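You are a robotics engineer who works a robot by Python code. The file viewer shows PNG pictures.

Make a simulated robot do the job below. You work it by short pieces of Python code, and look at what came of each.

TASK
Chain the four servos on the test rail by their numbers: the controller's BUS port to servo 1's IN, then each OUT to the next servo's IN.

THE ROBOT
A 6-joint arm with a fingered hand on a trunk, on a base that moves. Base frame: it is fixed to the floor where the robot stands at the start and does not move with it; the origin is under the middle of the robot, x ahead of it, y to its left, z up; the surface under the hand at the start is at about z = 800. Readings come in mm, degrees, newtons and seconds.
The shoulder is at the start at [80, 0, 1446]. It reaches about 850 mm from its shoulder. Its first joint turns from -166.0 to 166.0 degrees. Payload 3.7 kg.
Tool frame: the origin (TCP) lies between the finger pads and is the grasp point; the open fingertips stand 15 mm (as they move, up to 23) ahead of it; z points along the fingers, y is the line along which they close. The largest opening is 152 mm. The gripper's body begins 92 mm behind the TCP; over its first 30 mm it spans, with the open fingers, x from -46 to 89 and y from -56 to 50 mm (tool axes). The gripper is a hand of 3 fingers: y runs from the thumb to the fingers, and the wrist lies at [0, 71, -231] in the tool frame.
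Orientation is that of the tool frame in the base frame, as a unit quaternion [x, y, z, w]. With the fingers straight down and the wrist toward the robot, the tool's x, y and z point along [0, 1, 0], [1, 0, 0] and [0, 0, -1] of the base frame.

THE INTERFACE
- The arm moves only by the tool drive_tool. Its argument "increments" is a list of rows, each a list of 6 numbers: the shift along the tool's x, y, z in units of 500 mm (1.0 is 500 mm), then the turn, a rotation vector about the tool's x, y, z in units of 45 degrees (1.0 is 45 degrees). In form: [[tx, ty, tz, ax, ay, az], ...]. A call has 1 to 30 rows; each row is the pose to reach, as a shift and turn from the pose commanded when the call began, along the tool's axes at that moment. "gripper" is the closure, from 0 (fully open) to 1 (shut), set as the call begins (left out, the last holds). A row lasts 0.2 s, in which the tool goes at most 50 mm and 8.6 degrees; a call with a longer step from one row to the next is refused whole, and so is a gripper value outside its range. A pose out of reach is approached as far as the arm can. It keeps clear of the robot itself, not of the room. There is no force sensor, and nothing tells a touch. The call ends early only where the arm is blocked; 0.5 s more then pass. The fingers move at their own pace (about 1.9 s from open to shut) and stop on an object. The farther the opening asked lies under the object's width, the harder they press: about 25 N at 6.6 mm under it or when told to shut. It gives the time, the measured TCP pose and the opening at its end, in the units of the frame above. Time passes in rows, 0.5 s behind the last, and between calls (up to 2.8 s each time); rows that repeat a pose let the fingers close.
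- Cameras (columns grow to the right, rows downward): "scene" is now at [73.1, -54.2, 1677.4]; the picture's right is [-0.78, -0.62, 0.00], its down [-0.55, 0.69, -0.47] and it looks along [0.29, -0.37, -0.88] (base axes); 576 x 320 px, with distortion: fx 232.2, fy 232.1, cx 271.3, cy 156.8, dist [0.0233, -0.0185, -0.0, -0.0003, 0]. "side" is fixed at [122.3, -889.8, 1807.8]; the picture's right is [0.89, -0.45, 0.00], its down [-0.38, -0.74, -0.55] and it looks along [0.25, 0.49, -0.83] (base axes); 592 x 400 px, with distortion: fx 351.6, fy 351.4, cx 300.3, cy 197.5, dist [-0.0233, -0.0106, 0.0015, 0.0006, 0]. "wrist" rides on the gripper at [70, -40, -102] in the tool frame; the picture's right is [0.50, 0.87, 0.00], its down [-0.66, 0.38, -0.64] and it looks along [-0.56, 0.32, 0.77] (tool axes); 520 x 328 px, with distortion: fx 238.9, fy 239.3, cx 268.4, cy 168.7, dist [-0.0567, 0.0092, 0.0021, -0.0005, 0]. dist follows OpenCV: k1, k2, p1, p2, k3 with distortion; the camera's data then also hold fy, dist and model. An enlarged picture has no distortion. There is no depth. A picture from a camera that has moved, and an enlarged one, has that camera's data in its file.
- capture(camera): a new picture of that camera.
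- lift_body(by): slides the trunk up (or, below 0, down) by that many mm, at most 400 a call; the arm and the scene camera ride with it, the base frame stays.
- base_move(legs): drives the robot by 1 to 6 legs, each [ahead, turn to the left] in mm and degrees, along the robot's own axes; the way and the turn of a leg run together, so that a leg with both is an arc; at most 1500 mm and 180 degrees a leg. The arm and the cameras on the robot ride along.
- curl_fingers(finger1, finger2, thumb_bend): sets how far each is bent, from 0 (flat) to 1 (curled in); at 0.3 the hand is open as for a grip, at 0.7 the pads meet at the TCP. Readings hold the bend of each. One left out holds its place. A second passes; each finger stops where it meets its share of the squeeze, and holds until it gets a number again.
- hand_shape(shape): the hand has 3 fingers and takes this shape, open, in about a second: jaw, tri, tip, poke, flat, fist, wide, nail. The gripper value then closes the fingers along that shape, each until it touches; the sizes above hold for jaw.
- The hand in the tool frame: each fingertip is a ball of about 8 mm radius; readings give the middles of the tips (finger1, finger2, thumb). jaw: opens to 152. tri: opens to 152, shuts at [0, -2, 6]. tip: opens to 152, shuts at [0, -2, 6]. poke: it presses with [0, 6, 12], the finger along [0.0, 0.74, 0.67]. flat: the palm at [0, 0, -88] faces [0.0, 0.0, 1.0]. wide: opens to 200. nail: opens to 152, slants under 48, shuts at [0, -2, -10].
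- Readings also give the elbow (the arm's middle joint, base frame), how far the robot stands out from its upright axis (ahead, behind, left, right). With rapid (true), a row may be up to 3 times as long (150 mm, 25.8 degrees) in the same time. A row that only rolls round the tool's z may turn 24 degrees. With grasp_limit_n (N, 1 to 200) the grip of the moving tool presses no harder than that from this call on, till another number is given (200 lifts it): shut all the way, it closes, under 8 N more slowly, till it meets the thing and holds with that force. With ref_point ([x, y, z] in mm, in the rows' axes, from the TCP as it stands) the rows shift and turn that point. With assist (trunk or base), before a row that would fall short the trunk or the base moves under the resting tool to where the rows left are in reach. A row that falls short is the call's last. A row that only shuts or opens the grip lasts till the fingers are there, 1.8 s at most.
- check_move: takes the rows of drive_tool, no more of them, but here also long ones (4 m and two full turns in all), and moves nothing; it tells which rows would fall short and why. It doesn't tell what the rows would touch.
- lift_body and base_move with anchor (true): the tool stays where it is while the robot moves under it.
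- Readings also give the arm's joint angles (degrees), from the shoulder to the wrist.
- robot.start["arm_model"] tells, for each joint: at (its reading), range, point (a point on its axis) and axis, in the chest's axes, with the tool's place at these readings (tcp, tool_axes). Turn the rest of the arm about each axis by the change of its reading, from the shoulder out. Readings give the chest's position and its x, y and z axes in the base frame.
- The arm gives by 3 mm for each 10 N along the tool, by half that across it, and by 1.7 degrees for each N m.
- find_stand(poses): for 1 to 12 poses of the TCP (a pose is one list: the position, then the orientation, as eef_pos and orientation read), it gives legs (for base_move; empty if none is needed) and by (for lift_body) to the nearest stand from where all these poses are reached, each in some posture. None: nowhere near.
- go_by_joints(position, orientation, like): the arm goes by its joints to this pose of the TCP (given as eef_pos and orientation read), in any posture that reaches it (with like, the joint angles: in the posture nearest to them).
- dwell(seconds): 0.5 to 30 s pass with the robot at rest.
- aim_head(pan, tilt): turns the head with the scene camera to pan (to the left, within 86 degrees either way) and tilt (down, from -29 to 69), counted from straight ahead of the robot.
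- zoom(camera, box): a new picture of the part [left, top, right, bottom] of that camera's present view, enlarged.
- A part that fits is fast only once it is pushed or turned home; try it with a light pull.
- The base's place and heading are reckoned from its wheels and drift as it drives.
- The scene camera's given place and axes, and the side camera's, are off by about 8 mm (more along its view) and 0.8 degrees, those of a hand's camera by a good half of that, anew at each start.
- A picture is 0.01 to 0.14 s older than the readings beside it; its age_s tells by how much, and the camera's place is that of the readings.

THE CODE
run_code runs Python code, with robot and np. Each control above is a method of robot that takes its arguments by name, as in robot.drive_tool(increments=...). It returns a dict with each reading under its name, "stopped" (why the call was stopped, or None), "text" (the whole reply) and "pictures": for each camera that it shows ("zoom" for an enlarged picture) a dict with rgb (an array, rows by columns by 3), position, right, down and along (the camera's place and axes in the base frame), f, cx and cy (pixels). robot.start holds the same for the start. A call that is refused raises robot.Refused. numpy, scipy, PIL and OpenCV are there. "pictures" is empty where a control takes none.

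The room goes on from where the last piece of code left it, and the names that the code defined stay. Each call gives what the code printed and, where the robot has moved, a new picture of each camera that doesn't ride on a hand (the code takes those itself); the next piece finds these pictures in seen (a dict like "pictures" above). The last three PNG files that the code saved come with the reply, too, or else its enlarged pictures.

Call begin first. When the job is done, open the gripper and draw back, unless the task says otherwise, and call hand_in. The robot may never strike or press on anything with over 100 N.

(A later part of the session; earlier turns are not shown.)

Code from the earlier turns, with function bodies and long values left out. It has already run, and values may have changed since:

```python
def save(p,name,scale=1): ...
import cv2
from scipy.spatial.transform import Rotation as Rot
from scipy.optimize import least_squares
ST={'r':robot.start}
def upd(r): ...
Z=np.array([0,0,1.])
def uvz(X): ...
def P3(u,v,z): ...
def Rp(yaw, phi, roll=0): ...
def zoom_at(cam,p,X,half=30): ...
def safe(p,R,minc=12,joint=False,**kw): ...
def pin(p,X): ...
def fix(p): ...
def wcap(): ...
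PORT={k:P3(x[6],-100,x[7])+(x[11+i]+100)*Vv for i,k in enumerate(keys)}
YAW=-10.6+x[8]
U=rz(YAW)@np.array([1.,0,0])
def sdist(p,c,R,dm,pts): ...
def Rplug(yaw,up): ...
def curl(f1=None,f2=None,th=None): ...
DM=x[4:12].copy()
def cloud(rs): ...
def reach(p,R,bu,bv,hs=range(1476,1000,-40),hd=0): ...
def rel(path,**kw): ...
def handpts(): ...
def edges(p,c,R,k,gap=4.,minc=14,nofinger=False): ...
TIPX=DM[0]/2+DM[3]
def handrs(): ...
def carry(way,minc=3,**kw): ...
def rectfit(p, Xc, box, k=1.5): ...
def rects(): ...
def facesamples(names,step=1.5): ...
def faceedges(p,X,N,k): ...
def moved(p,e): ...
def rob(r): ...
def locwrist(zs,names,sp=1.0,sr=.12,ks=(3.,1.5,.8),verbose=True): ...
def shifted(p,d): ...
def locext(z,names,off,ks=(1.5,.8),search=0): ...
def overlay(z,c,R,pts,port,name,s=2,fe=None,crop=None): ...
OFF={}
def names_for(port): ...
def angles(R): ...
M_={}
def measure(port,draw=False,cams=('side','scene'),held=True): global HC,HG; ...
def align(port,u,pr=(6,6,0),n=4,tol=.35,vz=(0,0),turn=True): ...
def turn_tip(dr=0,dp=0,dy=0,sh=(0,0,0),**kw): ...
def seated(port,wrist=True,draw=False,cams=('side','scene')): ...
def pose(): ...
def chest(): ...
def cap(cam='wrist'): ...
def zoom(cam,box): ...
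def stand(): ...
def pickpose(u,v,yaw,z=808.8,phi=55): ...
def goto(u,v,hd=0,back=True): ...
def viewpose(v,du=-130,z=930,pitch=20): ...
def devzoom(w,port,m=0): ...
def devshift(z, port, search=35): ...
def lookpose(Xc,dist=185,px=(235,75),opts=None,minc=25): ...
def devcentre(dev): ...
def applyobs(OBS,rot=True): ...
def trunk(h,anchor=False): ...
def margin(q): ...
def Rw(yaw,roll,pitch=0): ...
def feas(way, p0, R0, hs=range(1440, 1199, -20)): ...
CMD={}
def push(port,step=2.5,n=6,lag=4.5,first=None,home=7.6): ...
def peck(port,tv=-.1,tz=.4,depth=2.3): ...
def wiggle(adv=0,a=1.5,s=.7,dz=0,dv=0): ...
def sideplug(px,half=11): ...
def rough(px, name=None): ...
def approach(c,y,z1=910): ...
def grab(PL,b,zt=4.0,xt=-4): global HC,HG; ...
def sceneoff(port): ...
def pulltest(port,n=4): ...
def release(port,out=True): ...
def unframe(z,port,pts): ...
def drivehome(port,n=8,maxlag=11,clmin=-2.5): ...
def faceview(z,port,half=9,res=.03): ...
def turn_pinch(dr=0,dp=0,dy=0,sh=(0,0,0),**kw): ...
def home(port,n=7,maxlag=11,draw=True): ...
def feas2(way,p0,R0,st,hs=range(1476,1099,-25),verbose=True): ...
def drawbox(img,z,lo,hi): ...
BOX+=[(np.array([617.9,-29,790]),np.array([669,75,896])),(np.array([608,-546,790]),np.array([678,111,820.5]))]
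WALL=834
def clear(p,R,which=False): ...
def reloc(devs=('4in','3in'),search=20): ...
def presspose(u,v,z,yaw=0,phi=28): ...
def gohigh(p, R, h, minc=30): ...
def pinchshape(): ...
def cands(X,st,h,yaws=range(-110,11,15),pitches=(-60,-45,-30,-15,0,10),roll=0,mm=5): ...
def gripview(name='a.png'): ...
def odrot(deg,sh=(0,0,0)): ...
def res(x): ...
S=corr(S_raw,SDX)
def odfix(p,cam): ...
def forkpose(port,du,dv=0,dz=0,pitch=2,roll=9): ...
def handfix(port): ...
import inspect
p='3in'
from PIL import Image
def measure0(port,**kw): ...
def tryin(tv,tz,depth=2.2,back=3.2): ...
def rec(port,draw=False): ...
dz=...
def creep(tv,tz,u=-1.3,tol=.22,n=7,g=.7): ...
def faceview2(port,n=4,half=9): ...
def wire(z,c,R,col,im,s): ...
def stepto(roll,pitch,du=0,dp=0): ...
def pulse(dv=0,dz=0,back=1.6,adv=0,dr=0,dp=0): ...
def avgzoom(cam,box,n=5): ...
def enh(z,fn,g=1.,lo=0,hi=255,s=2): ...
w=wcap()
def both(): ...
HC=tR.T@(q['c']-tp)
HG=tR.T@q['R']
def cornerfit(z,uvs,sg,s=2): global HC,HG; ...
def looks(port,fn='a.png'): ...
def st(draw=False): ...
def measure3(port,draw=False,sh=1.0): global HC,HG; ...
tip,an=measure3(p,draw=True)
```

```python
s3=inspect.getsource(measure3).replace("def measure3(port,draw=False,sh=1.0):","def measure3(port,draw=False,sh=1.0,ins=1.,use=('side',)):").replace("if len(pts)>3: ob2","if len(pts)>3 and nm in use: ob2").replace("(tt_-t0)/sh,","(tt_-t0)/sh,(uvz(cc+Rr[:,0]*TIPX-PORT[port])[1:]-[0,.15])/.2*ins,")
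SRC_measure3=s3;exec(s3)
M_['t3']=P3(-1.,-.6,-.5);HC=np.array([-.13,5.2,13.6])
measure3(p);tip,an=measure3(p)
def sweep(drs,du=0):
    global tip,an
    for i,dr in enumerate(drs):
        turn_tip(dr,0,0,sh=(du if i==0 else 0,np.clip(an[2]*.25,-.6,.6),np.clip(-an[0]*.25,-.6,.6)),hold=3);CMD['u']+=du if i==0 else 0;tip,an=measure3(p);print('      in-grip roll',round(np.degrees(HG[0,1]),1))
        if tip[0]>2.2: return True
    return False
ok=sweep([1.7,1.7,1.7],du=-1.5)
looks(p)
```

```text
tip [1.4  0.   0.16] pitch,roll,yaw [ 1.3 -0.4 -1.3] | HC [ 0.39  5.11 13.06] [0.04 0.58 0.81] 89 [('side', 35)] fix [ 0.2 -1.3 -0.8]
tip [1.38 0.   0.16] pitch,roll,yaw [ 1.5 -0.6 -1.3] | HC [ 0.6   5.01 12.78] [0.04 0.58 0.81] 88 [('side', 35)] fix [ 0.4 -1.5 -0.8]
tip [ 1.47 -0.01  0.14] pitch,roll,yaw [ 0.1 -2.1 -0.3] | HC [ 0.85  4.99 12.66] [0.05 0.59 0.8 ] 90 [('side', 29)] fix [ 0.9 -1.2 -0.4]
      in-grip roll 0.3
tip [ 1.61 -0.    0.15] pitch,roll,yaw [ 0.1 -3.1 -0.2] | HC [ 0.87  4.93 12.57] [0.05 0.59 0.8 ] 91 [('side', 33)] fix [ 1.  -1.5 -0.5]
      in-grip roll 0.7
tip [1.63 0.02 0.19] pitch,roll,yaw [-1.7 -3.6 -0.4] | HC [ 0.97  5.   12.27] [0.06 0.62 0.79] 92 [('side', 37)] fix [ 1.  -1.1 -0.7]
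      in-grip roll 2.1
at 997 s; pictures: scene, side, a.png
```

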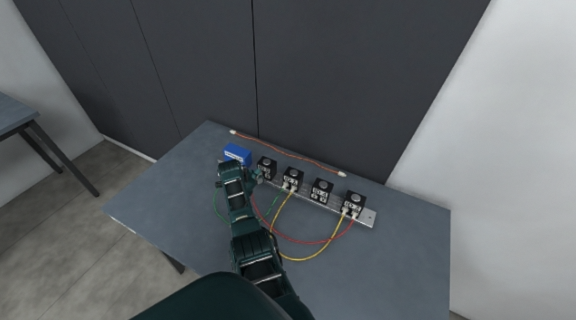

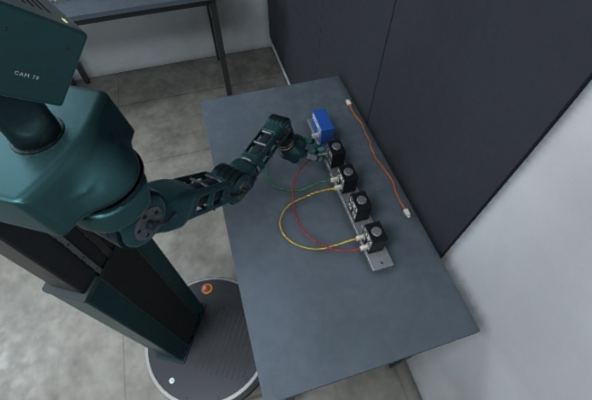

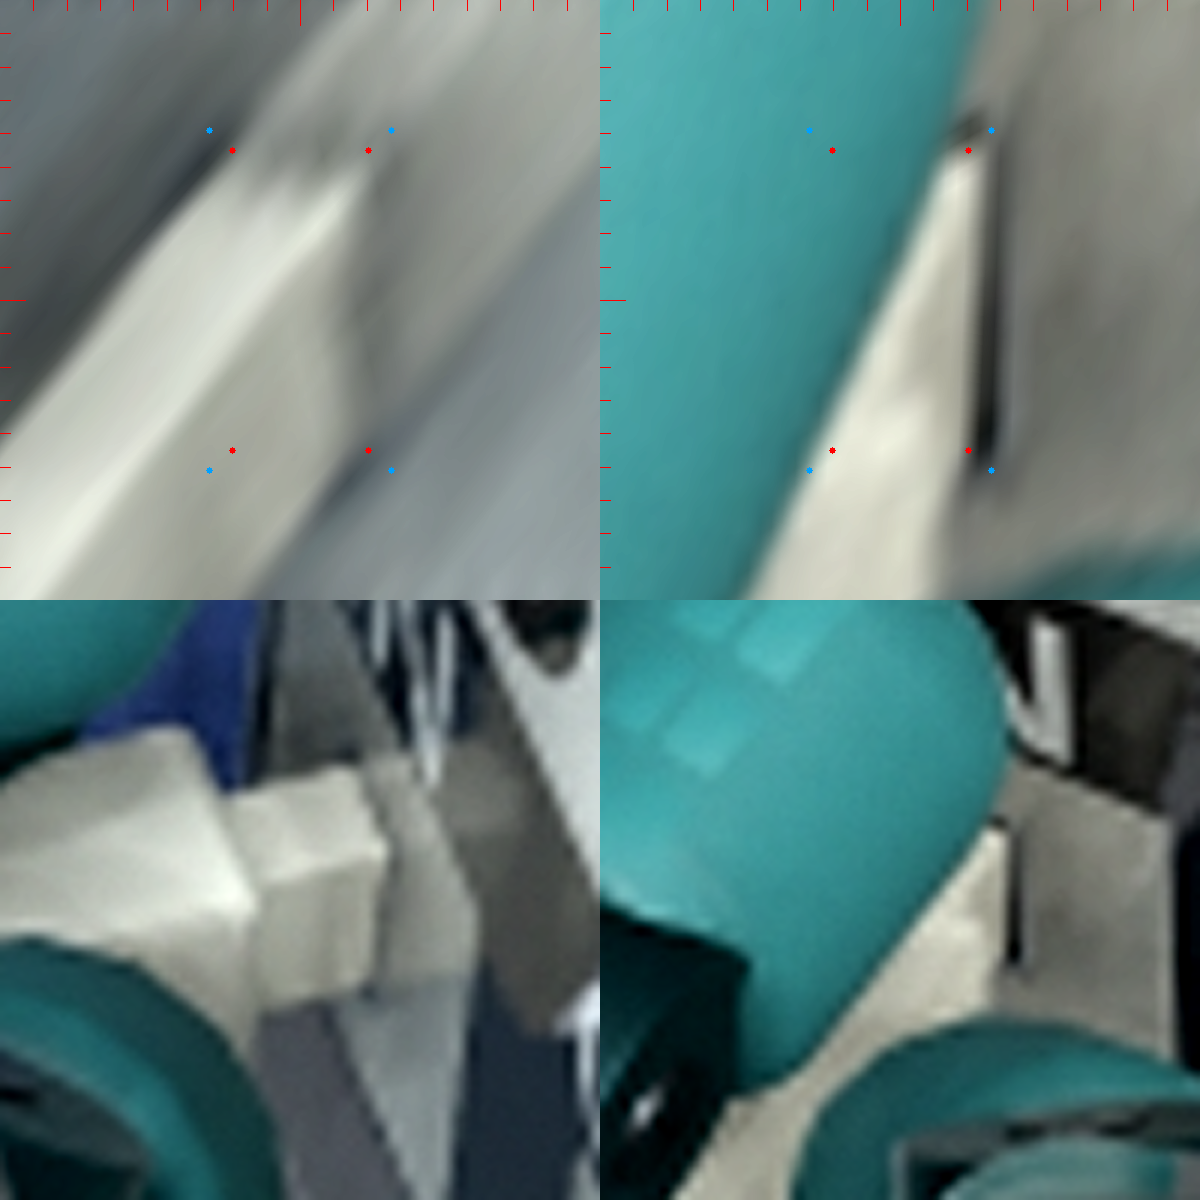

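```python
turn_tip(-4.3,0,0,sh=(0,0,.5),hold=3);tip,an=measure3(p);print(round(np.degrees(HG[0,1]),1))
def push(n,step=1.6,stop=6.9):
    global tip,an
    for k in range(n):
        h0=HC@HG[:,0]
        turn_tip(np.clip(an[1],-1,1)*.6,0,0,sh=(step,np.clip(an[2]*.25,-.6,.6),np.clip(-an[0]*.25,-.6,.6)),hold=1);CMD['u']+=step;tip,an=measure3(p);print('      cmd',round(CMD['u'],1),clear(*pose()),ST['r']['fingertips'][:2])
        if h0-HC@HG[:,0]>1.5 or tip[0]>stop: break
push(3);looks(p)
```

```text
tip [1.8  0.1  0.19] pitch,roll,yaw [-0.6 -1.   1.7] | HC [ 1.1   5.06 12.71] [0.09 0.6  0.79] 92 [('side', 38)] fix [ 0.7 -2.  -0.3]
0.4
tip [1.83 0.06 0.19] pitch,roll,yaw [ 0.5 -0.5  0.4] | HC [ 0.93  4.87 12.49] [0.06 0.59 0.81] 91 [('side', 31)] fix [ 0.6 -1.9 -0.3]
      cmd 7.0 [ 39.5   10.31 226.41] [[10.2, 5.5, 8.0], [-11.2, 6.0, 9.4]]
tip [2.57 0.05 0.2 ] pitch,roll,yaw [ 1.1 -0.5  1. ] | HC [ 0.86  4.74 12.33] [0.07 0.58 0.81] 90 [('side', 29)] fix [ 0.6 -1.9 -0.6]
      cmd 8.6 [ 39.19  10.51 226.61] [[10.2, 5.5, 8.0], [-11.2, 6.0, 9.4]]
tip [2.75 0.01 0.17] pitch,roll,yaw [ 1.4 -0.4  0.5] | HC [ 0.9   4.62 12.08] [0.06 0.58 0.81] 90 [('side', 24)] fix [ 1.  -1.1 -0.2]
      cmd 10.2 [ 39.13  10.02 226.12] [[10.2, 5.5, 8.0], [-11.2, 6.0, 9.4]]
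at 1000 s; pictures: scene, side, a.png
```

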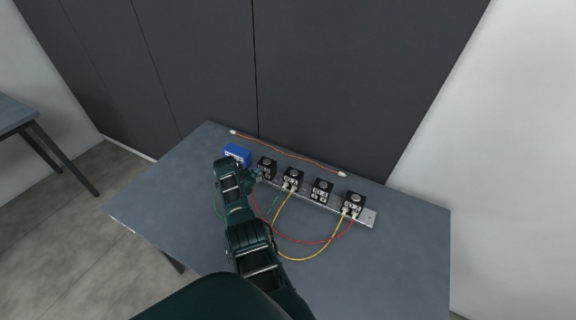

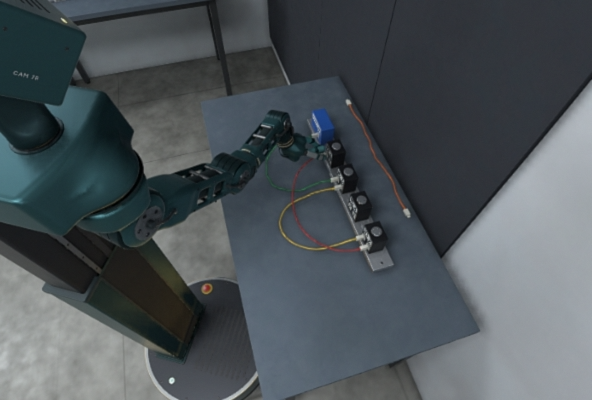

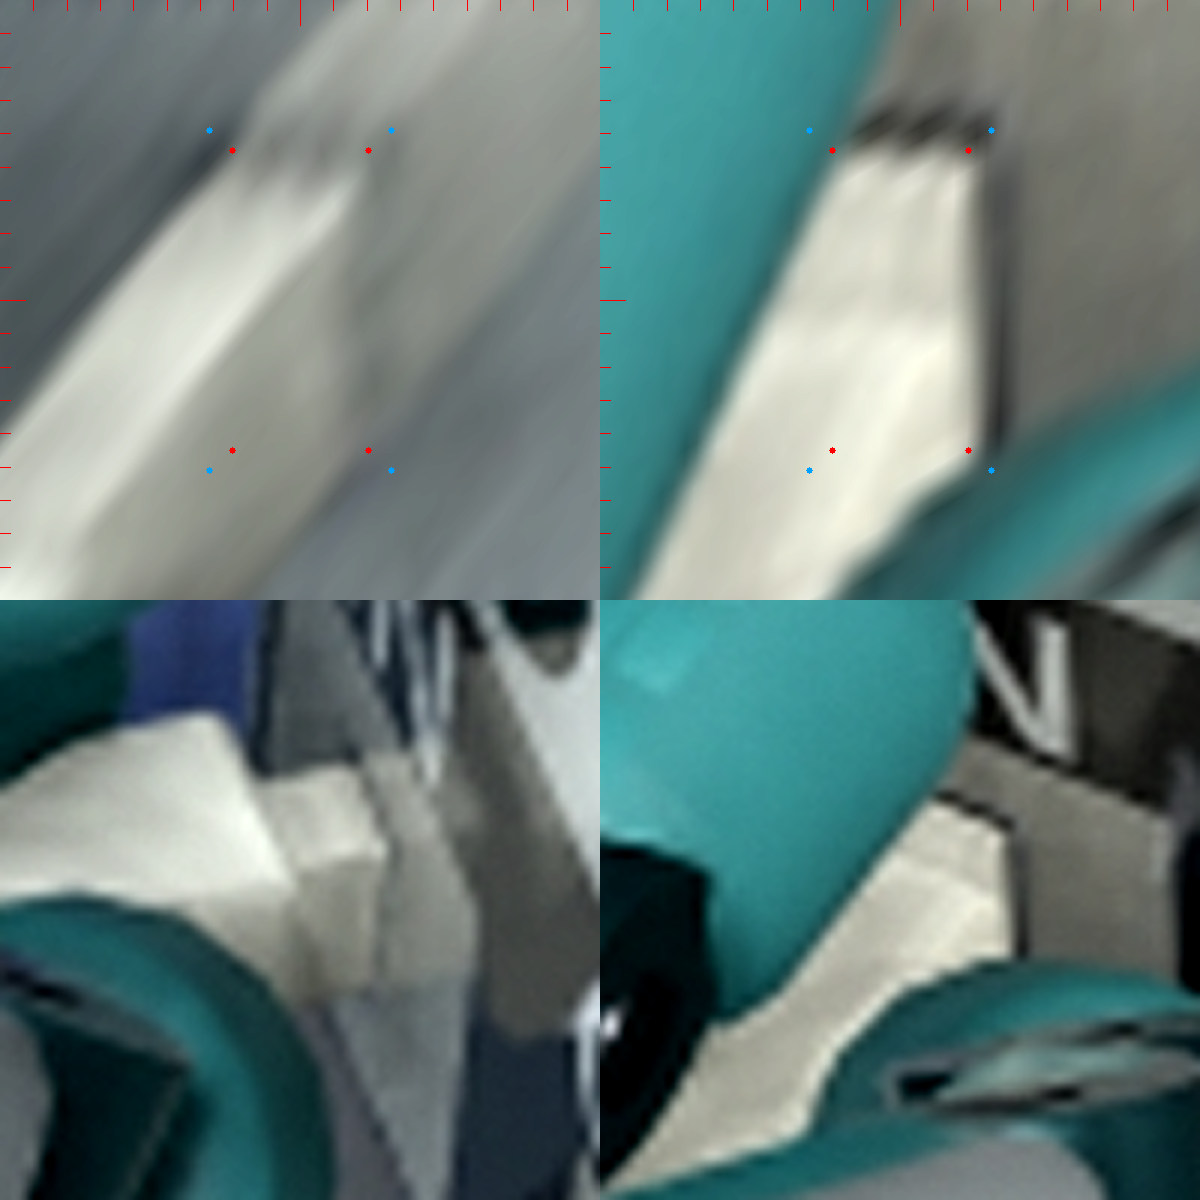

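```python
push(3);measure3(p,draw=True);looks(p,'c.png')
```

```text
tip [3.36 0.03 0.19] pitch,roll,yaw [-0.2 -0.5 -0.5] | HC [ 0.81  4.52 11.79] [0.05 0.6  0.8 ] 89 [('side', 24)] fix [ 0.9 -1.2 -0.5]
      cmd 11.8 [ 39.35   8.24 224.34] [[10.2, 5.5, 8.0], [-11.2, 6.0, 9.4]]
tip [7.53 0.   0.15] pitch,roll,yaw [ 0.2  0.1 -0.1] | HC [ 0.69  4.6  11.96] [0.05 0.59 0.81] 87 [('side', 13)] fix [ 1.1 -1.8 -0.7]
      cmd 13.4 [ 40.57   4.59 220.69] [[10.2, 5.5, 8.0], [-11.2, 6.0, 9.4]]
tip [7.53 0.   0.15] pitch,roll,yaw [ 0.1  0.1 -0. ] | HC [ 0.7   4.6  11.96] [0.05 0.59 0.8 ] 87 [('side', 13)] fix [ 1.1 -1.8 -0.8]
at 1001 s; pictures: scene, side, a.png, b.png, c.png
```

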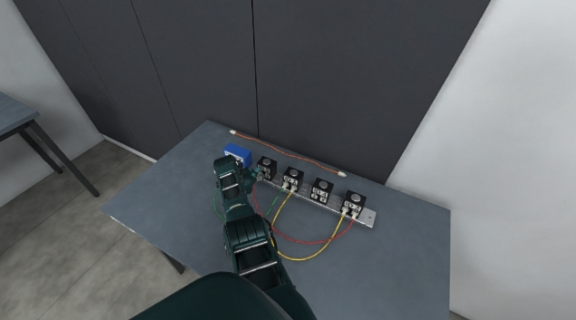

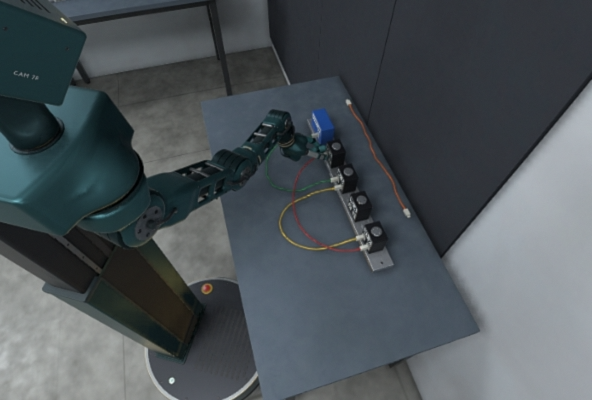

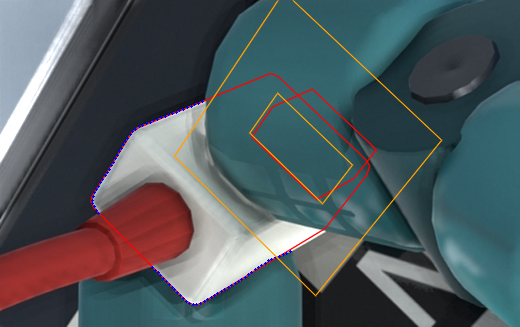

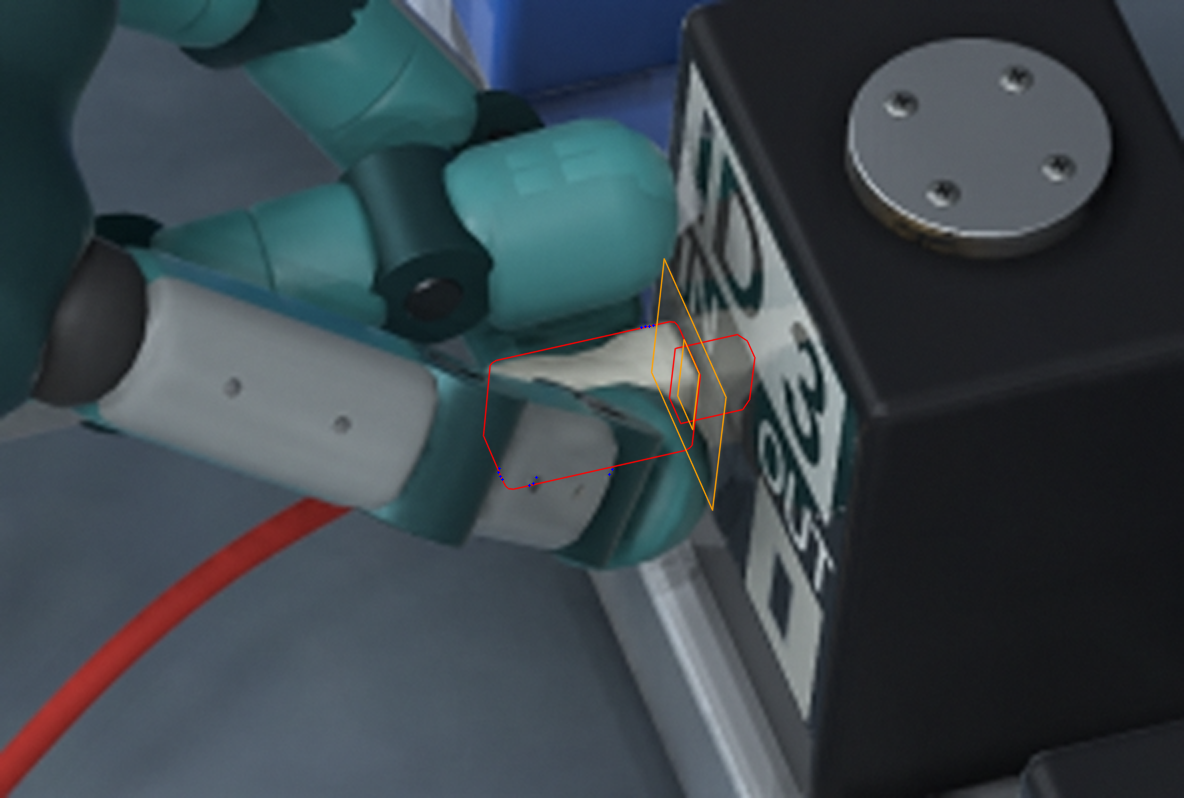

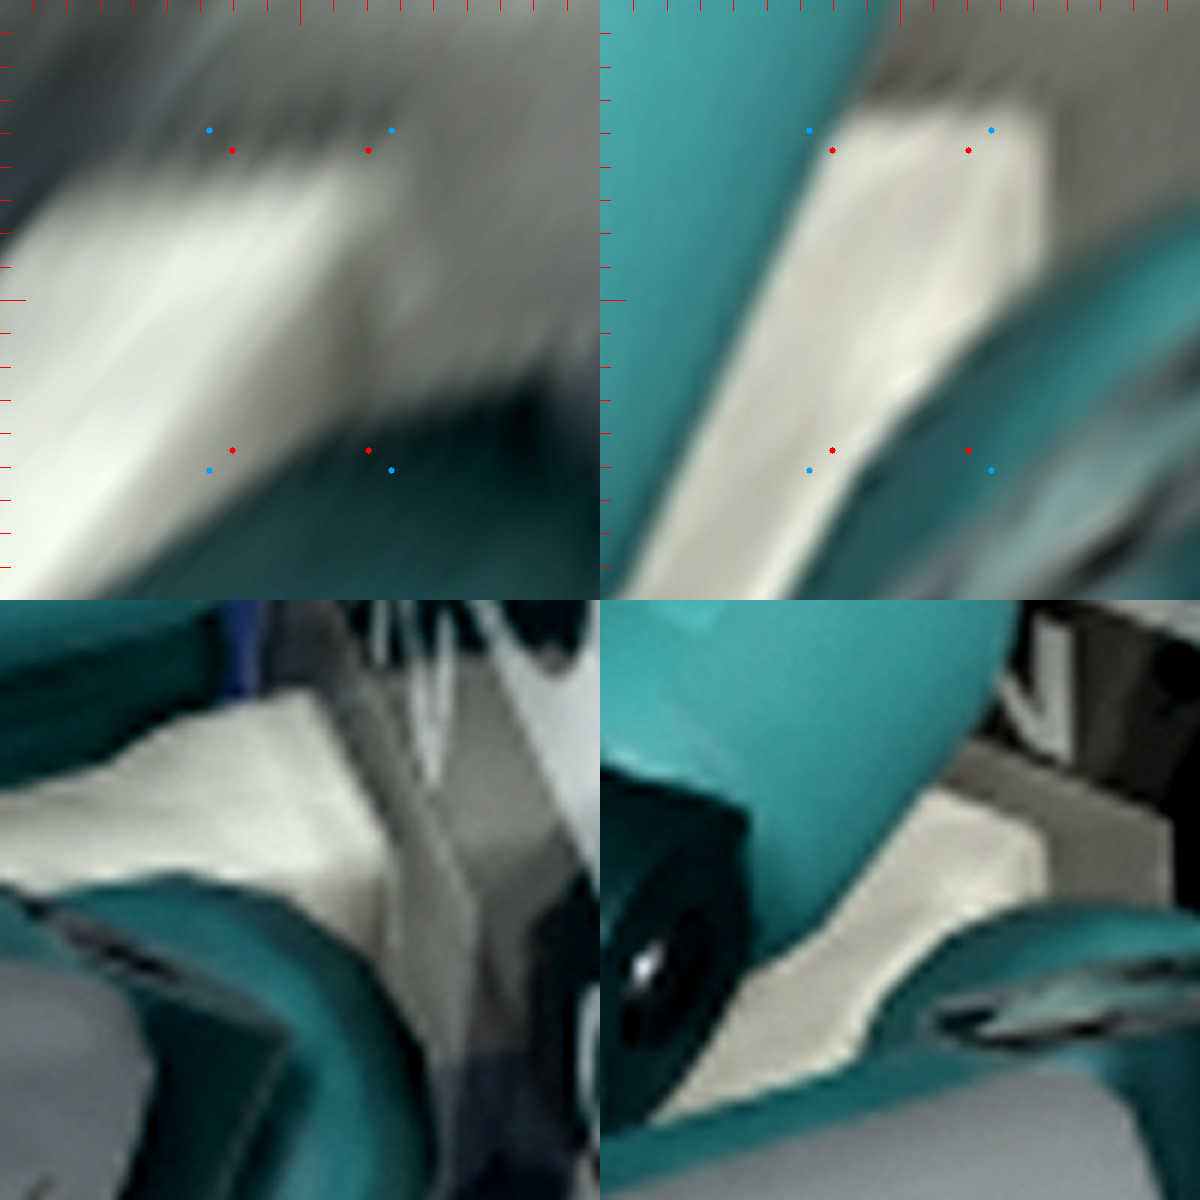

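```python
rel([P3(1.5,0,0)],mm=1.5);CMD['u']+=1.5;tip,an=measure3(p)
for k in range(4):
    rel([P3(-2.7,0,0)],mm=1.5);CMD['u']-=2.7;tip,an=measure3(p);print('   cmd',round(CMD['u'],1))
rel([P3(7.8-CMD['u'],0,0)],mm=1.5);tip,an=measure3(p)
r=curl(.625,.625);r=upd(robot.dwell(seconds=.5));print(r['fingertips'],clear(*pose()))
r=rel([P3(-5,0,4),P3(-14,0,20),P3(-35,0,55)],mm=6)
seated(p,draw=True)
```

```text
tip [ 7.51 -0.    0.15] pitch,roll,yaw [ 0.1  0.2 -0.1] | HC [ 0.8   4.56 11.61] [0.06 0.59 0.81] 87 [('side', 11)] fix [ 0.7 -1.6 -0.7]
tip [7.29 0.   0.15] pitch,roll,yaw [ 0.1  0.2 -0. ] | HC [ 0.89  4.73 11.8 ] [0.06 0.59 0.8 ] 86 [('side', 11)] fix [ 0.6 -1.7 -0.6]
   cmd 12.2
tip [ 6.31 -0.01  0.12] pitch,roll,yaw [ 0.4  0.  -0.7] | HC [ 1.05  4.96 12.29] [0.04 0.59 0.81] 84 [('side', 10)] fix [ 0.2 -2.4 -1. ]
   cmd 9.5
tip [5.72 0.01 0.14] pitch,roll,yaw [-0.1 -0.1 -0.3] | HC [ 1.22  5.28 12.52] [0.05 0.59 0.8 ] 84 [('side', 12)] fix [-0.3 -2.6 -1.1]
   cmd 6.8
tip [5.71 0.   0.19] pitch,roll,yaw [-0.9 -0.6  0.6] | HC [ 1.43  5.56 13.04] [0.06 0.6  0.79] 83 [('side', 16)] fix [ 0.  -1.6 -1.4]
   cmd 4.1
tip [5.64 0.01 0.18] pitch,roll,yaw [-1.2 -0.5  0.2] | HC [ 1.33  5.4  12.9 ] [0.06 0.61 0.79] 82 [('side', 15)] fix [-0.  -1.4 -1.4]
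[[19.7, 11.9, 7.2], [-19.8, 11.1, 6.2], [0.0, 35.1, -11.0]] [ 44.61   7.34 222.53]
3in seated tip [7.22 0.14 0.24] pitch,roll,yaw [-1.2 -0.   1.7] [('wrist', 52), ('side', 85), ('scene', 22)]
at 1011 s; pictures: scene, side, a.png, b.png, c.png
```

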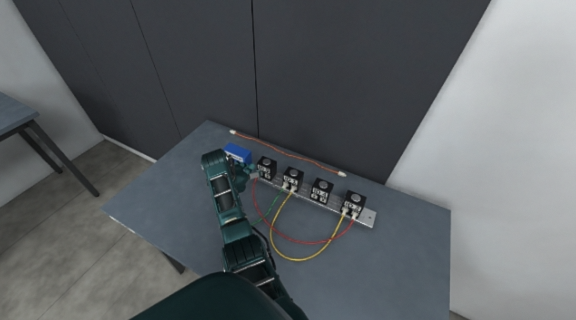

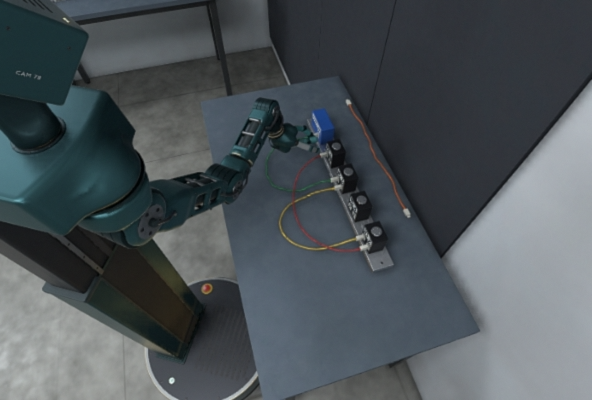

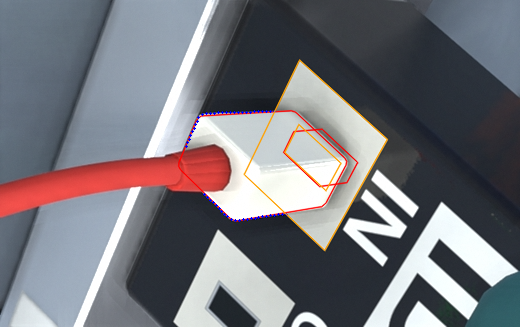

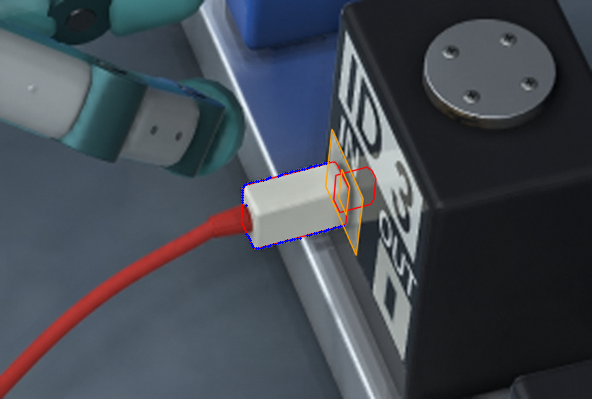

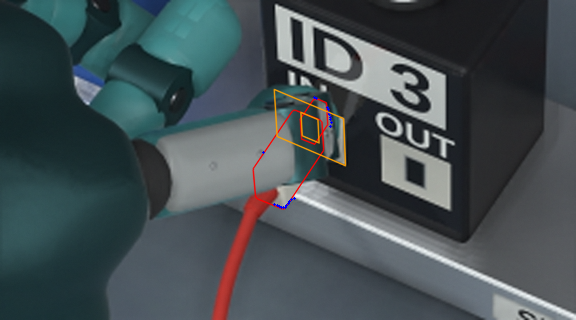

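```python
r=rel([P3(-30,0,70)],mm=20);r=trunk(1400);print(uvz(pose()[0]),clear(*pose()),r['joint angles'])
r=upd(robot.aim_head(pan=45,tilt=48));sceneoff('1in')
for q_ in ['bus','3in','1in','1out','2in','2out']: seated(q_,wrist=False,cams=('side',))
c,y,up=rough((407,213),name='a.png')
print(BOX,WALL)
```

```text
[ 528.46  -97.96 1070.3 ] [267.34 186.12 284.15] [-82.3, 40.2, 0.0, 80.5, -12.2, -112.7, 50.4]
cams [-0.0034, -0.0084] 254 [0.0001, -0.0001] 254
bus seated tip [7.5  0.32 0.31] pitch,roll,yaw [-2.   3.9 -0.3] [('side', 87)]
3in seated tip [7.26 0.21 0.17] pitch,roll,yaw [-1.7  2.7  1.4] [('side', 86)]
1in seated tip [7.13 0.12 0.1 ] pitch,roll,yaw [ 0.6  5.2 -0.1] [('side', 89)]
1out seated tip [7.18 0.2  0.1 ] pitch,roll,yaw [1.6 3.2 1.3] [('side', 97)]
2in seated tip [7.23 0.07 0.04] pitch,roll,yaw [1.  3.6 0. ] [('side', 65)]
2out seated tip [7.14 0.18 0.08] pitch,roll,yaw [-1.7  5.3 -0.1] [('side', 65)]
rough [ 805.01 -381.63  804.78] -90.4 flat 0.02
[(array([ 617.9 , -147.51,  790.  ]), array([669.  , -84.51, 897.  ])), (array([ 617.9 , -261.85,  790.  ]), array([ 669.  , -198.85,  897.  ])), (array([ 617.9 , -376.19,  790.  ]), array([ 669.  , -313.19,  897.  ])), (array([ 617.9 , -490.53,  790.  ]), array([ 669.  , -427.53,  897.  ])), (array([617.9, -29. , 790. ]), array([669,  75, 896])), (array([ 608, -546,  790]), array([678. , 111. , 820.5]))] 834
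at 1016 s; pictures: scene, side, a.png
```

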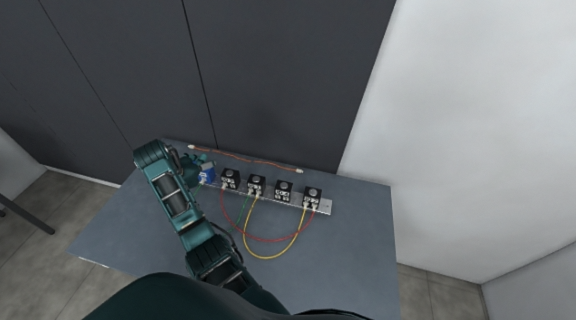

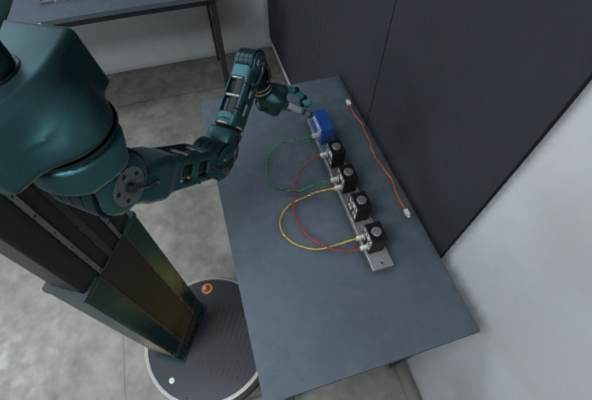

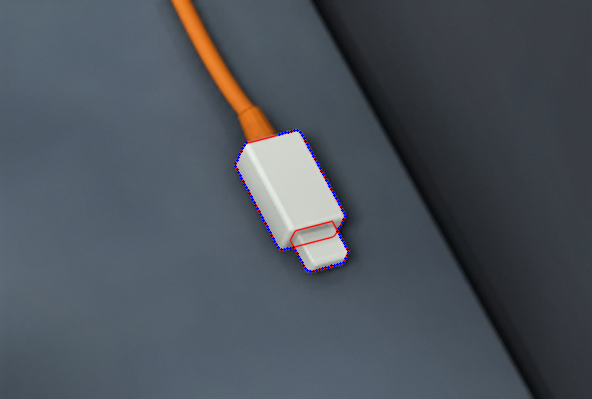

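```python
r=curl(.612,.612)
print('yaw   '+' '.join(f'{u:6d}' for u in range(720,811,10)))
for phi in (55,45):
  for yw in range(-100,-9,10):
    row=[]
    for u in range(720,811,10):
        a=pickpose(u,-385,yw,phi=phi);cl=clear(*a);row.append(min(cl[1:]))
    print(phi,yw,' '.join(f'{x:6.0f}' for x in row))
```

```text
yaw      720    730    740    750    760    770    780    790    800    810
55 -100     -4    -10    -20    -30    -40    -50    -60    -70    -80    -90
55 -90    -10      0      0    -10    -20    -30    -40    -50    -60    -70
55 -80    -12     -4      6     12      2     -8    -18    -28    -38    -48
55 -70    -21    -14     -7      2     11     16      6     -4    -14    -24
55 -60    -32    -30    -24    -16     -7      2     12      4     -6    -16
55 -50    -42    -42    -41    -34    -25    -15     -5      5      2     -8
55 -40    -50    -50    -50    -49    -39    -29    -19     -9      1     -0
55 -30    -50    -50    -50    -50    -49    -39    -29    -19     -9     -0
55 -20    -50    -50    -50    -50    -50    -47    -37    -27    -17     -7
55 -10    -49    -50    -50    -50    -50    -50    -42    -32    -22    -12
45 -100     -6     -9    -19    -29    -39    -49    -59    -69    -79    -89
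45 -90    -10      0      0    -10    -20    -30    -40    -50    -60    -70
45 -80    -12     -2      8     11      1     -9    -19    -29    -39    -49
45 -70    -26    -17     -8      2     11     13      3     -7    -17    -27
45 -60    -41    -33    -24    -14     -4      6     10     -0    -10    -20
45 -50    -50    -48    -38    -28    -18     -8      2      7     -3    -13
45 -40    -50    -50    -49    -39    -29    -19     -9      1      6     -4
45 -30    -50    -50    -50    -48    -38    -28    -18     -8      2      2
45 -20    -50    -50    -50    -50    -45    -35    -25    -15     -5      5
45 -10    -50    -50    -50    -50    -49    -39    -29    -19     -9      1
at 1017 s; pictures: scene, side
```

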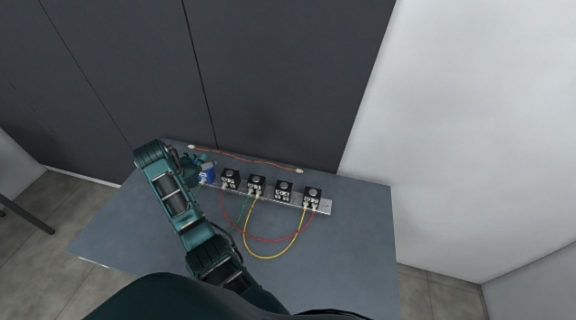

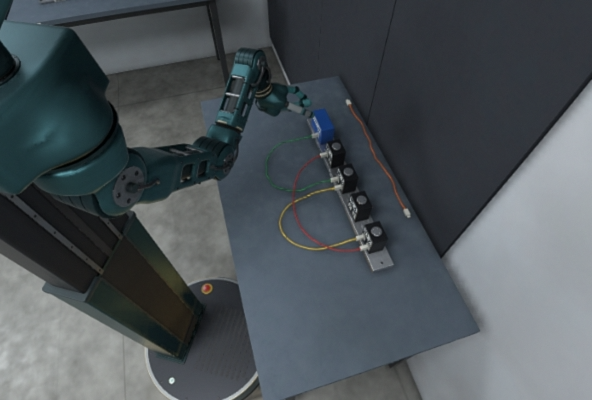

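```python
Ph,rad,own=cloud(handrs());X_,r_=handpts();print(ST['r']['fingertips'],np.unique(own),len(X_))
F1=np.array(ST['r']['fingertips'][0],float);print(F1)
def plugdist(p_,R_,c=P3(805,-381.6,804.8),yaw=-90.4,skip=2):
    Y=(p_+X_@R_.T-c)@Rplug(YAW+yaw,False);lo=np.array([-24,-6.9,-4.8]);hi=np.array([19.7,6.9,4.8])
    d=np.linalg.norm(np.maximum(np.maximum(lo-Y,Y-hi),0),axis=1)-r_
    return {int(k):round(d[own==k].min(),1) for k in np.unique(own) if d[own==k].min()<10}
out=[]
for yw in (-60,-50,-40,-30,-20):
  for phi in (35,45,55,65):
    for rl in (0,-8,-16):
        R=Rp(yw,phi,rl);a=P3(822.5,-378,810)-R@F1;c0=clear(a,R);c1=clear(a-U*26,R)
        out.append((min(c0[2]+0,c1[1]-5),yw,phi,rl,np.round(c0,1),np.round(c1,1),plugdist(a,R)))
out.sort(key=lambda o:-o[0])
for o in out[:14]: print(o)
```

```text
[[21.8, 13.2, 7.4], [-22.1, 12.4, 6.2], [0.0, 35.1, -11.0]] [0 1 2 3 4 5 6 7 8 9] 67
[21.8 13.2  7.4]
(np.float64(-1.443476831776401), -20, 35, -16, array([ 2.2, 29.4,  0.7]), array([ 2.2,  3.6, 26.7]), {1: np.float64(8.0), 2: np.float64(1.2)})
(np.float64(-3.684439352242862), -30, 35, -8, array([ 2.2, 29.4, -3.7]), array([ 2.2,  3.6, 22.3]), {2: np.float64(1.4), 5: np.float64(6.9)})
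(np.float64(-5.824781810152217), -40, 35, 0, array([ 2.2, 27.6, -5.8]), array([ 2.2,  1.7, 20.2]), {2: np.float64(1.5), 5: np.float64(2.1)})
(np.float64(-5.832610032322805), -50, 45, 0, array([ 2. , 25.2, -5.8]), array([ 2. , -0.8, 20.2]), {2: np.float64(1.5), 5: np.float64(2.1)})
(np.float64(-5.975336261453009), -20, 35, -8, array([ 2.2, 24.8,  2.2]), array([ 2.2, -1. , 28.2]), {1: np.float64(9.4), 2: np.float64(1.2), 5: np.float64(9.9)})
(np.float64(-6.139608928668004), -50, 55, -8, array([ 1.8, 24.6, -5.1]), array([ 1.8, -1.1, 20.9]), {1: np.float64(7.3), 2: np.float64(1.5), 5: np.float64(3.7)})
(np.float64(-6.599885252696026), -30, 35, -16, array([ 2.2, 36. , -6.6]), array([ 2.2, 10.2, 19.4]), {1: np.float64(9.4), 2: np.float64(1.4), 5: np.float64(9.6)})
(np.float64(-6.865317982546458), -40, 45, -16, array([ 2. , 30.3, -6.9]), array([ 2. ,  4.3, 19.1]), {1: np.float64(8.0), 2: np.float64(1.4), 5: np.float64(7.1)})
(np.float64(-7.919906607900202), -40, 45, -8, array([ 2. , 23.1, -3.4]), array([ 2. , -2.9, 22.6]), {1: np.float64(8.8), 2: np.float64(1.4), 5: np.float64(3.7)})
(np.float64(-8.189748916727012), -60, 55, 0, array([ 1.8, 29.5, -8.2]), array([ 1.8,  7.5, 17.8]), {1: np.float64(9.3), 2: np.float64(1.7), 5: np.float64(5.6)})
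(np.float64(-8.216456359024761), -30, 35, 0, array([ 2.2, 22.7, -0.4]), array([ 2.2, -3.2, 25.6]), {2: np.float64(1.3), 5: np.float64(5.6)})
(np.float64(-8.699094268138992), -50, 55, -16, array([-4.9, 32. , -8.7]), array([-4.9,  6.7, 17.3]), {1: np.float64(6.7), 2: np.float64(1.5), 5: np.float64(7.0)})
(np.float64(-8.820932964425879), -60, 65, -8, array([-19.3,  23.5,  -8.8]), array([-19.3,  -2. ,  17.2]), {1: np.float64(6.1), 2: np.float64(1.6), 5: np.float64(6.7)})
(np.float64(-9.985292358555853), -40, 35, -8, array([  2.2,  36.2, -10. ]), array([ 2.2, 10.4, 16. ]), {2: np.float64(1.5), 5: np.float64(3.8)})
at 1017 s; pictures: none, as the robot has not moved
```

```python
def srch(ub,vb=-378):
    out=[]
    for yw in range(-70,31,10):
      for phi in (10,20,25,30,35,40,45,55):
        for rl in (8,0,-8,-16,-24):
            R=Rp(yw,phi,rl);a=P3(ub,vb,810)-R@F1;c0=clear(a,R)
            if c0[0]>1.5: out.append((round(min(c0[2]+4,c0[1]-3),1),yw,phi,rl,np.round(c0,1),R,a))
    out.sort(key=lambda o:-o[0]);return out
for ub in (822.5,808,795):
    print(ub)
    for o in srch(ub)[:8]: print('  ',o[:5],plugdist(o[6],o[5]) if ub>820 else '',[h for h,_ in reach(o[6],o[5],117,-438,hs=range(1350,1149,-50))])
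```

```text
822.5
   (np.float64(8.0), -20, 40, 0, array([ 2.1, 12.6,  4. ])) {1: np.float64(9.4), 2: np.float64(1.1), 5: np.float64(8.9)} [1300, 1250, 1200]
   (np.float64(8.0), -20, 40, -8, array([ 2.1, 16.7,  4. ])) {1: np.float64(8.1), 2: np.float64(1.1), 5: np.float64(9.8)} [1300, 1250, 1200]
   (np.float64(8.0), -20, 45, -16, array([ 2. , 13.5,  4. ])) {1: np.float64(5.2), 2: np.float64(0.9)} [1250, 1200]
   (np.float64(7.6), -30, 45, -8, array([ 2. , 15. ,  3.6])) {1: np.float64(7.6), 2: np.float64(1.2), 5: np.float64(6.8)} [1250, 1200]
   (np.float64(7.6), -20, 35, 0, array([ 2.2, 20.1,  3.6])) {2: np.float64(1.2), 5: np.float64(8.9)} [1300, 1250, 1200]
   (np.float64(7.6), -20, 45, -24, array([ 1.9, 17.3,  3.6])) {1: np.float64(3.4), 2: np.float64(0.8)} [1200]
   (np.float64(7.1), -30, 40, 0, array([ 2.1, 15.7,  3.1])) {2: np.float64(1.2), 5: np.float64(5.5)} [1300, 1250, 1200]
   (np.float64(6.9), -20, 40, -16, array([ 2.1, 20.9,  2.9])) {1: np.float64(6.6), 2: np.float64(1.2)} [1250, 1200]
808
   (np.float64(16.6), -20, 30, -8, array([ 2.3, 19.6, 13.1]))  [1250]
   (np.float64(16.3), -20, 35, -24, array([ 2.1, 19.3, 13.5]))  [1200]
   (np.float64(15.3), -20, 25, 0, array([ 2.4, 24. , 11.3]))  [1250]
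   (np.float64(15.1), -20, 30, -16, array([ 2.3, 24.4, 11.1]))  [1200]
   (np.float64(14.7), -10, 30, -8, array([ 2.3, 17.7, 11.1]))  [1250]
   (np.float64(14.3), -10, 30, -16, array([ 2.3, 20.1, 10.3]))  [1250]
   (np.float64(13.5), -10, 25, 0, array([ 2.4, 25.8,  9.5]))  [1250]
   (np.float64(13.5), -10, 30, -24, array([ 2.2, 22.2,  9.5]))  [1200]
795
   (np.float64(20.8), -10, 20, 0, array([ 2.5, 23.8, 19.6]))  [1250]
   (np.float64(19.0), -30, 20, 0, array([ 2.5, 22. , 15.7]))  [1250]
   (np.float64(18.8), -20, 25, -16, array([ 2.4, 21.8, 18.9]))  []
   (np.float64(18.6), -20, 20, 0, array([ 2.5, 21.6, 20.1]))  [1250]
   (np.float64(17.7), -10, 20, -8, array([ 2.5, 25.9, 13.7]))  []
   (np.float64(17.4), -30, 25, -8, array([ 2.4, 20.4, 16.2]))  []
   (np.float64(16.7), -10, 25, -24, array([ 2.3, 19.7, 20.3]))  []
   (np.float64(16.4), -70, 55, 0, array([ 1.8, 22.2, 12.4]))  [1200, 1150]
at 1017 s; pictures: none, as the robot has not moved
```

```python
r=safe(*pickpose(470,-400,0,z=1010,phi=65),minc=60,joint=True);print(r['joint angles'],r['stands out'])
c_,h_=stand();r=upd(robot.base_move(legs=[[0,float(-h_)],[float(117-c_[0]),0]]));print(r['stopped'],stand())
r=upd(robot.aim_head(pan=0,tilt=50))
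```

```text
[-51.6, -10.8, 0.0, 133.3, -9.3, -99.5, 18.8] [398.0, 268.0, 304.0, 304.0]
None (array([ 114.2, -440.5, 1398.7]), np.float64(-0.55))
at 1024 s; pictures: scene, side
```

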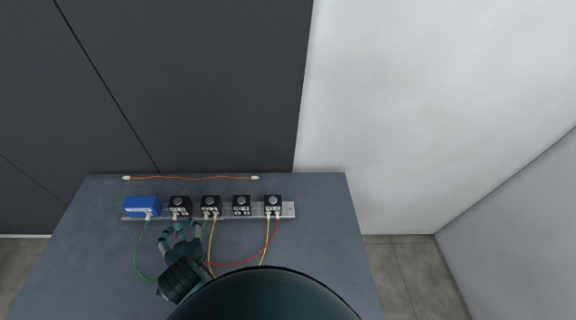

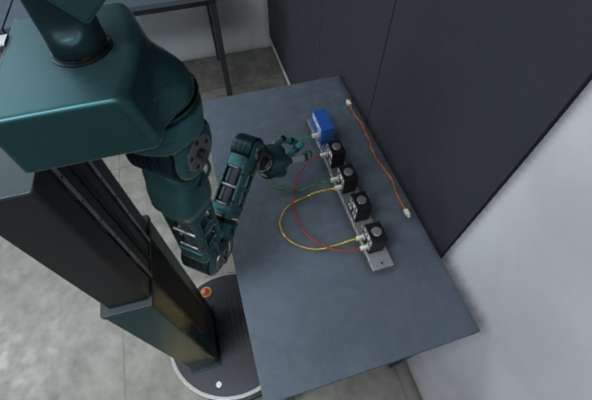

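```python
OBS=reloc(('3in','4in'))
print(len(OBS))
```

```text
3in [ 564.   -189.52  915.3 ] [ 1.3  -6.46 -2.18] 80.6 191
4in [ 563.4  -419.15  915.5 ] [ 0.01 -5.75 -2.03] 84.4 206
2
at 1030 s; pictures: scene, side, a.png
```

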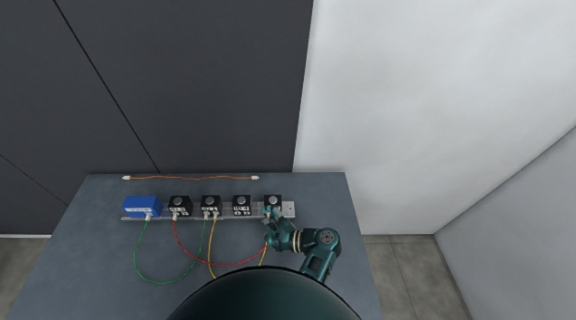

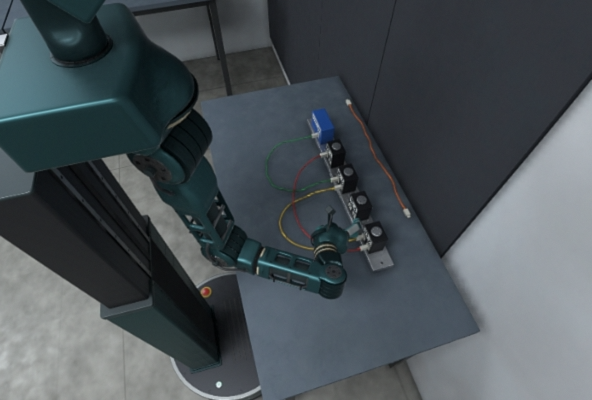

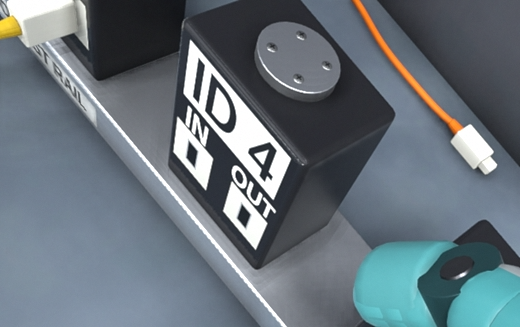

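```python
applyobs(OBS)
Rh=Rp(-20,35,-3);ph=P3(795,-378,890)-Rh@F1;print(clear(ph,Rh),[h for h,_ in reach(ph,Rh,*stand()[0][:2],hs=range(1400,1149,-25),hd=stand()[1])])
for X,R_ in [(P3(822.5,-378,835),Rh),(P3(822.5,-378,810),Rh),(P3(808,-378,810),Rp(-20,29,-3)),(P3(795,-378,810),Rp(-20,22,0))]:
    a=X-R_@F1;print(clear(a,R_),[(h,round(margin(q))) for h,q in reach(a,R_,*stand()[0][:2],hs=range(1300,1199,-10),hd=stand()[1])])
```

```text
turn -0.32 resid [[0.0, -0.4, -2.2], [0.0, 0.4, -2.0]] stand (array([ 115.7, -443.1, 1397.7]), np.float64(-0.87))
[82.27 44.32 30.59] [1400, 1375, 1350, 1325]
[27.27 28.29  3.09] [(1300, 16), (1290, 19), (1280, 17), (1270, 14), (1260, 12), (1250, 10), (1240, 8), (1230, 6), (1220, 4)]
[ 2.27 21.89  3.09] [(1290, 9), (1280, 14), (1270, 18), (1260, 18), (1250, 15), (1240, 13), (1230, 11), (1220, 9), (1210, 7), (1200, 5)]
[ 2.38 18.34 13.7 ] [(1280, 10), (1270, 15), (1260, 13), (1250, 11), (1240, 8), (1230, 6), (1220, 4)]
[ 2.48 17.53 21.81] [(1270, 8), (1260, 11), (1250, 8), (1240, 5)]
at 1030 s; pictures: none, as the robot has not moved
```

```python
Rh=Rp(-20,33,-3);ph=P3(805,-380,852)-Rh@F1;print(clear(ph,Rh),[(h,round(margin(q))) for h,q in reach(ph,Rh,*stand()[0][:2],hs=[1262],hd=stand()[1])])
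r=rel([P3(-20,0,70)],mm=20)
dz=chest()[0][2]-1262
r=safe(ph+Z*dz-U*25,Rh,minc=25,joint=True);r=safe(ph+Z*dz,Rh,minc=15);print(r['joint angles'],clear(*pose()))
r=trunk(1330);print(clear(*pose()));w=wcap();save(w,'a.png')
```

```text
[44.3  26.96 19.69] [(1262, 4)]
Traceback (most recent call last):
  File "code271", line 2, in <module>
    r=rel([P3(-20,0,70)],mm=20)
  File "code67", line 17, in rel
    if 'out of' in r['text'] or 'short' in r['text']: raise Exception(r['text'][250:700])
                                                      ^^^^^^^^^^^^^^^^^^^^^^^^^^^^^^^^^^^
Exception: .5, 76.7, -115.0, 34.2]
elbow: [139.6, -487.5, 1054.5]
out of reach, approached as far as the arm can: row 4 (row 4: joint 5 at its end (1 is at the shoulder); short by 10.0 mm and 0.0 degrees)
joints allow a turn about the tool's z of: [110.0, 0.0]
trunk travel left (down, up): [-759.0, 81.0]
robot x, y, heading: [49.1, -465.1, -11.5]
stands out: [468.0, 268.0, 304.0, 304.0]
chest position: [49.1, -463.6, 1397.7]
chest axes: [[0.9793, -0.2024, 0
at 1031 s; pictures: scene, side
```

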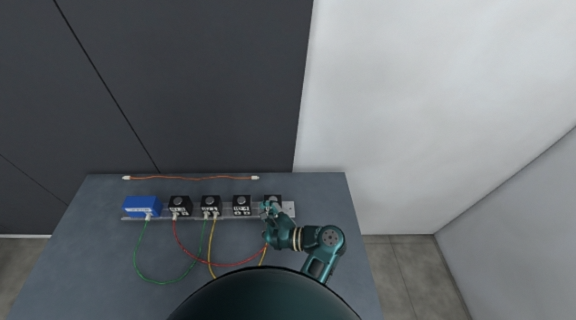

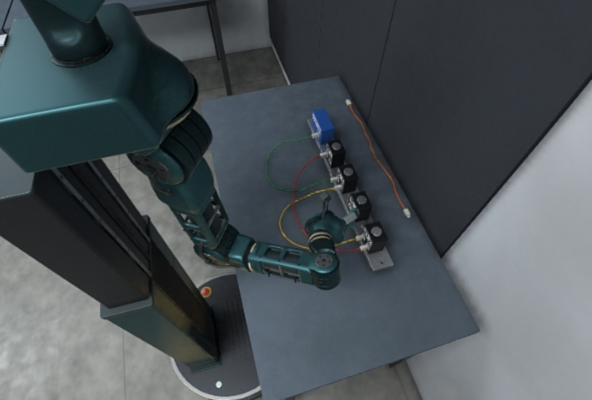

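```python
ph=P3(805,-380,846)-Rh@F1;dz=chest()[0][2]-1262
r=safe(ph+Z*dz-U*30,Rh,minc=25,joint=True);r=safe(ph+Z*dz,Rh,minc=15);print(r['joint angles'],clear(*pose()))
r=trunk(1320);print(clear(*pose()));w=wcap();save(w,'a.png')
```

```text
Traceback (most recent call last):
  File "code272", line 2, in <module>
    r=safe(ph+Z*dz-U*30,Rh,minc=25,joint=True);r=safe(ph+Z*dz,Rh,minc=15);print(r['joint angles'],clear(*pose()))
  File "code17", line 24, in safe
    if e>.5: raise Exception(f'unreachable {e:.1f} {q}')
             ^^^^^^^^^^^^^^^^^^^^^^^^^^^^^^^^^^^^^^^^^^^
Exception: unreachable 5.9 [ -10.47   40.5     0.     67.57    0.73 -115.     30.32]
at 1031 s; pictures: none, as the robot has not moved
```

```python
R1=Rp(-20,48,-3);p1=P3(770,-380,846+dz)-R1@F1
r=safe(p1,R1,minc=25,joint=True);r=safe(ph+Z*dz,Rh,minc=15);print(r['joint angles'],clear(*pose()))
r=trunk(1320);print(clear(*pose()));w=wcap();save(w,'a.png')
```

```text
Traceback (most recent call last):
  File "code273", line 2, in <module>
    r=safe(p1,R1,minc=25,joint=True);r=safe(ph+Z*dz,Rh,minc=15);print(r['joint angles'],clear(*pose()))
  File "code17", line 27, in safe
    if c.min()<minc: raise Exception(f'clearance {c} joint={not ok}')
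                     ^^^^^^^^^^^^^^^^^^^^^^^^^^^^^^^^^^^^^^^^^^^^^^^^
Exception: clearance [88.14 -8.5  56.58] joint=True
at 1031 s; pictures: none, as the robot has not moved
```

```python
r=safe(*pickpose(540,-400,-10,z=1030,phi=70),minc=30,joint=True);print(r['joint angles'],clear(*pose()))
r=safe(p1+Z*15,R1,minc=25,joint=True);r=safe(ph+Z*dz,Rh,minc=15);print(r['joint angles'],clear(*pose()))
r=trunk(1320);print(clear(*pose()));w=wcap();save(w,'a.png')
```

```text
[-29.6, -18.8, 0.0, 139.6, -18.1, -95.8, 32.8] [199.28 145.28 279.85]
[-9.8, 47.4, 0.0, 54.6, 0.9, -109.6, 29.5] [173.86 135.53  17.73]
[96.26 66.53 17.15]
at 1041 s; pictures: scene, side, a.png
```

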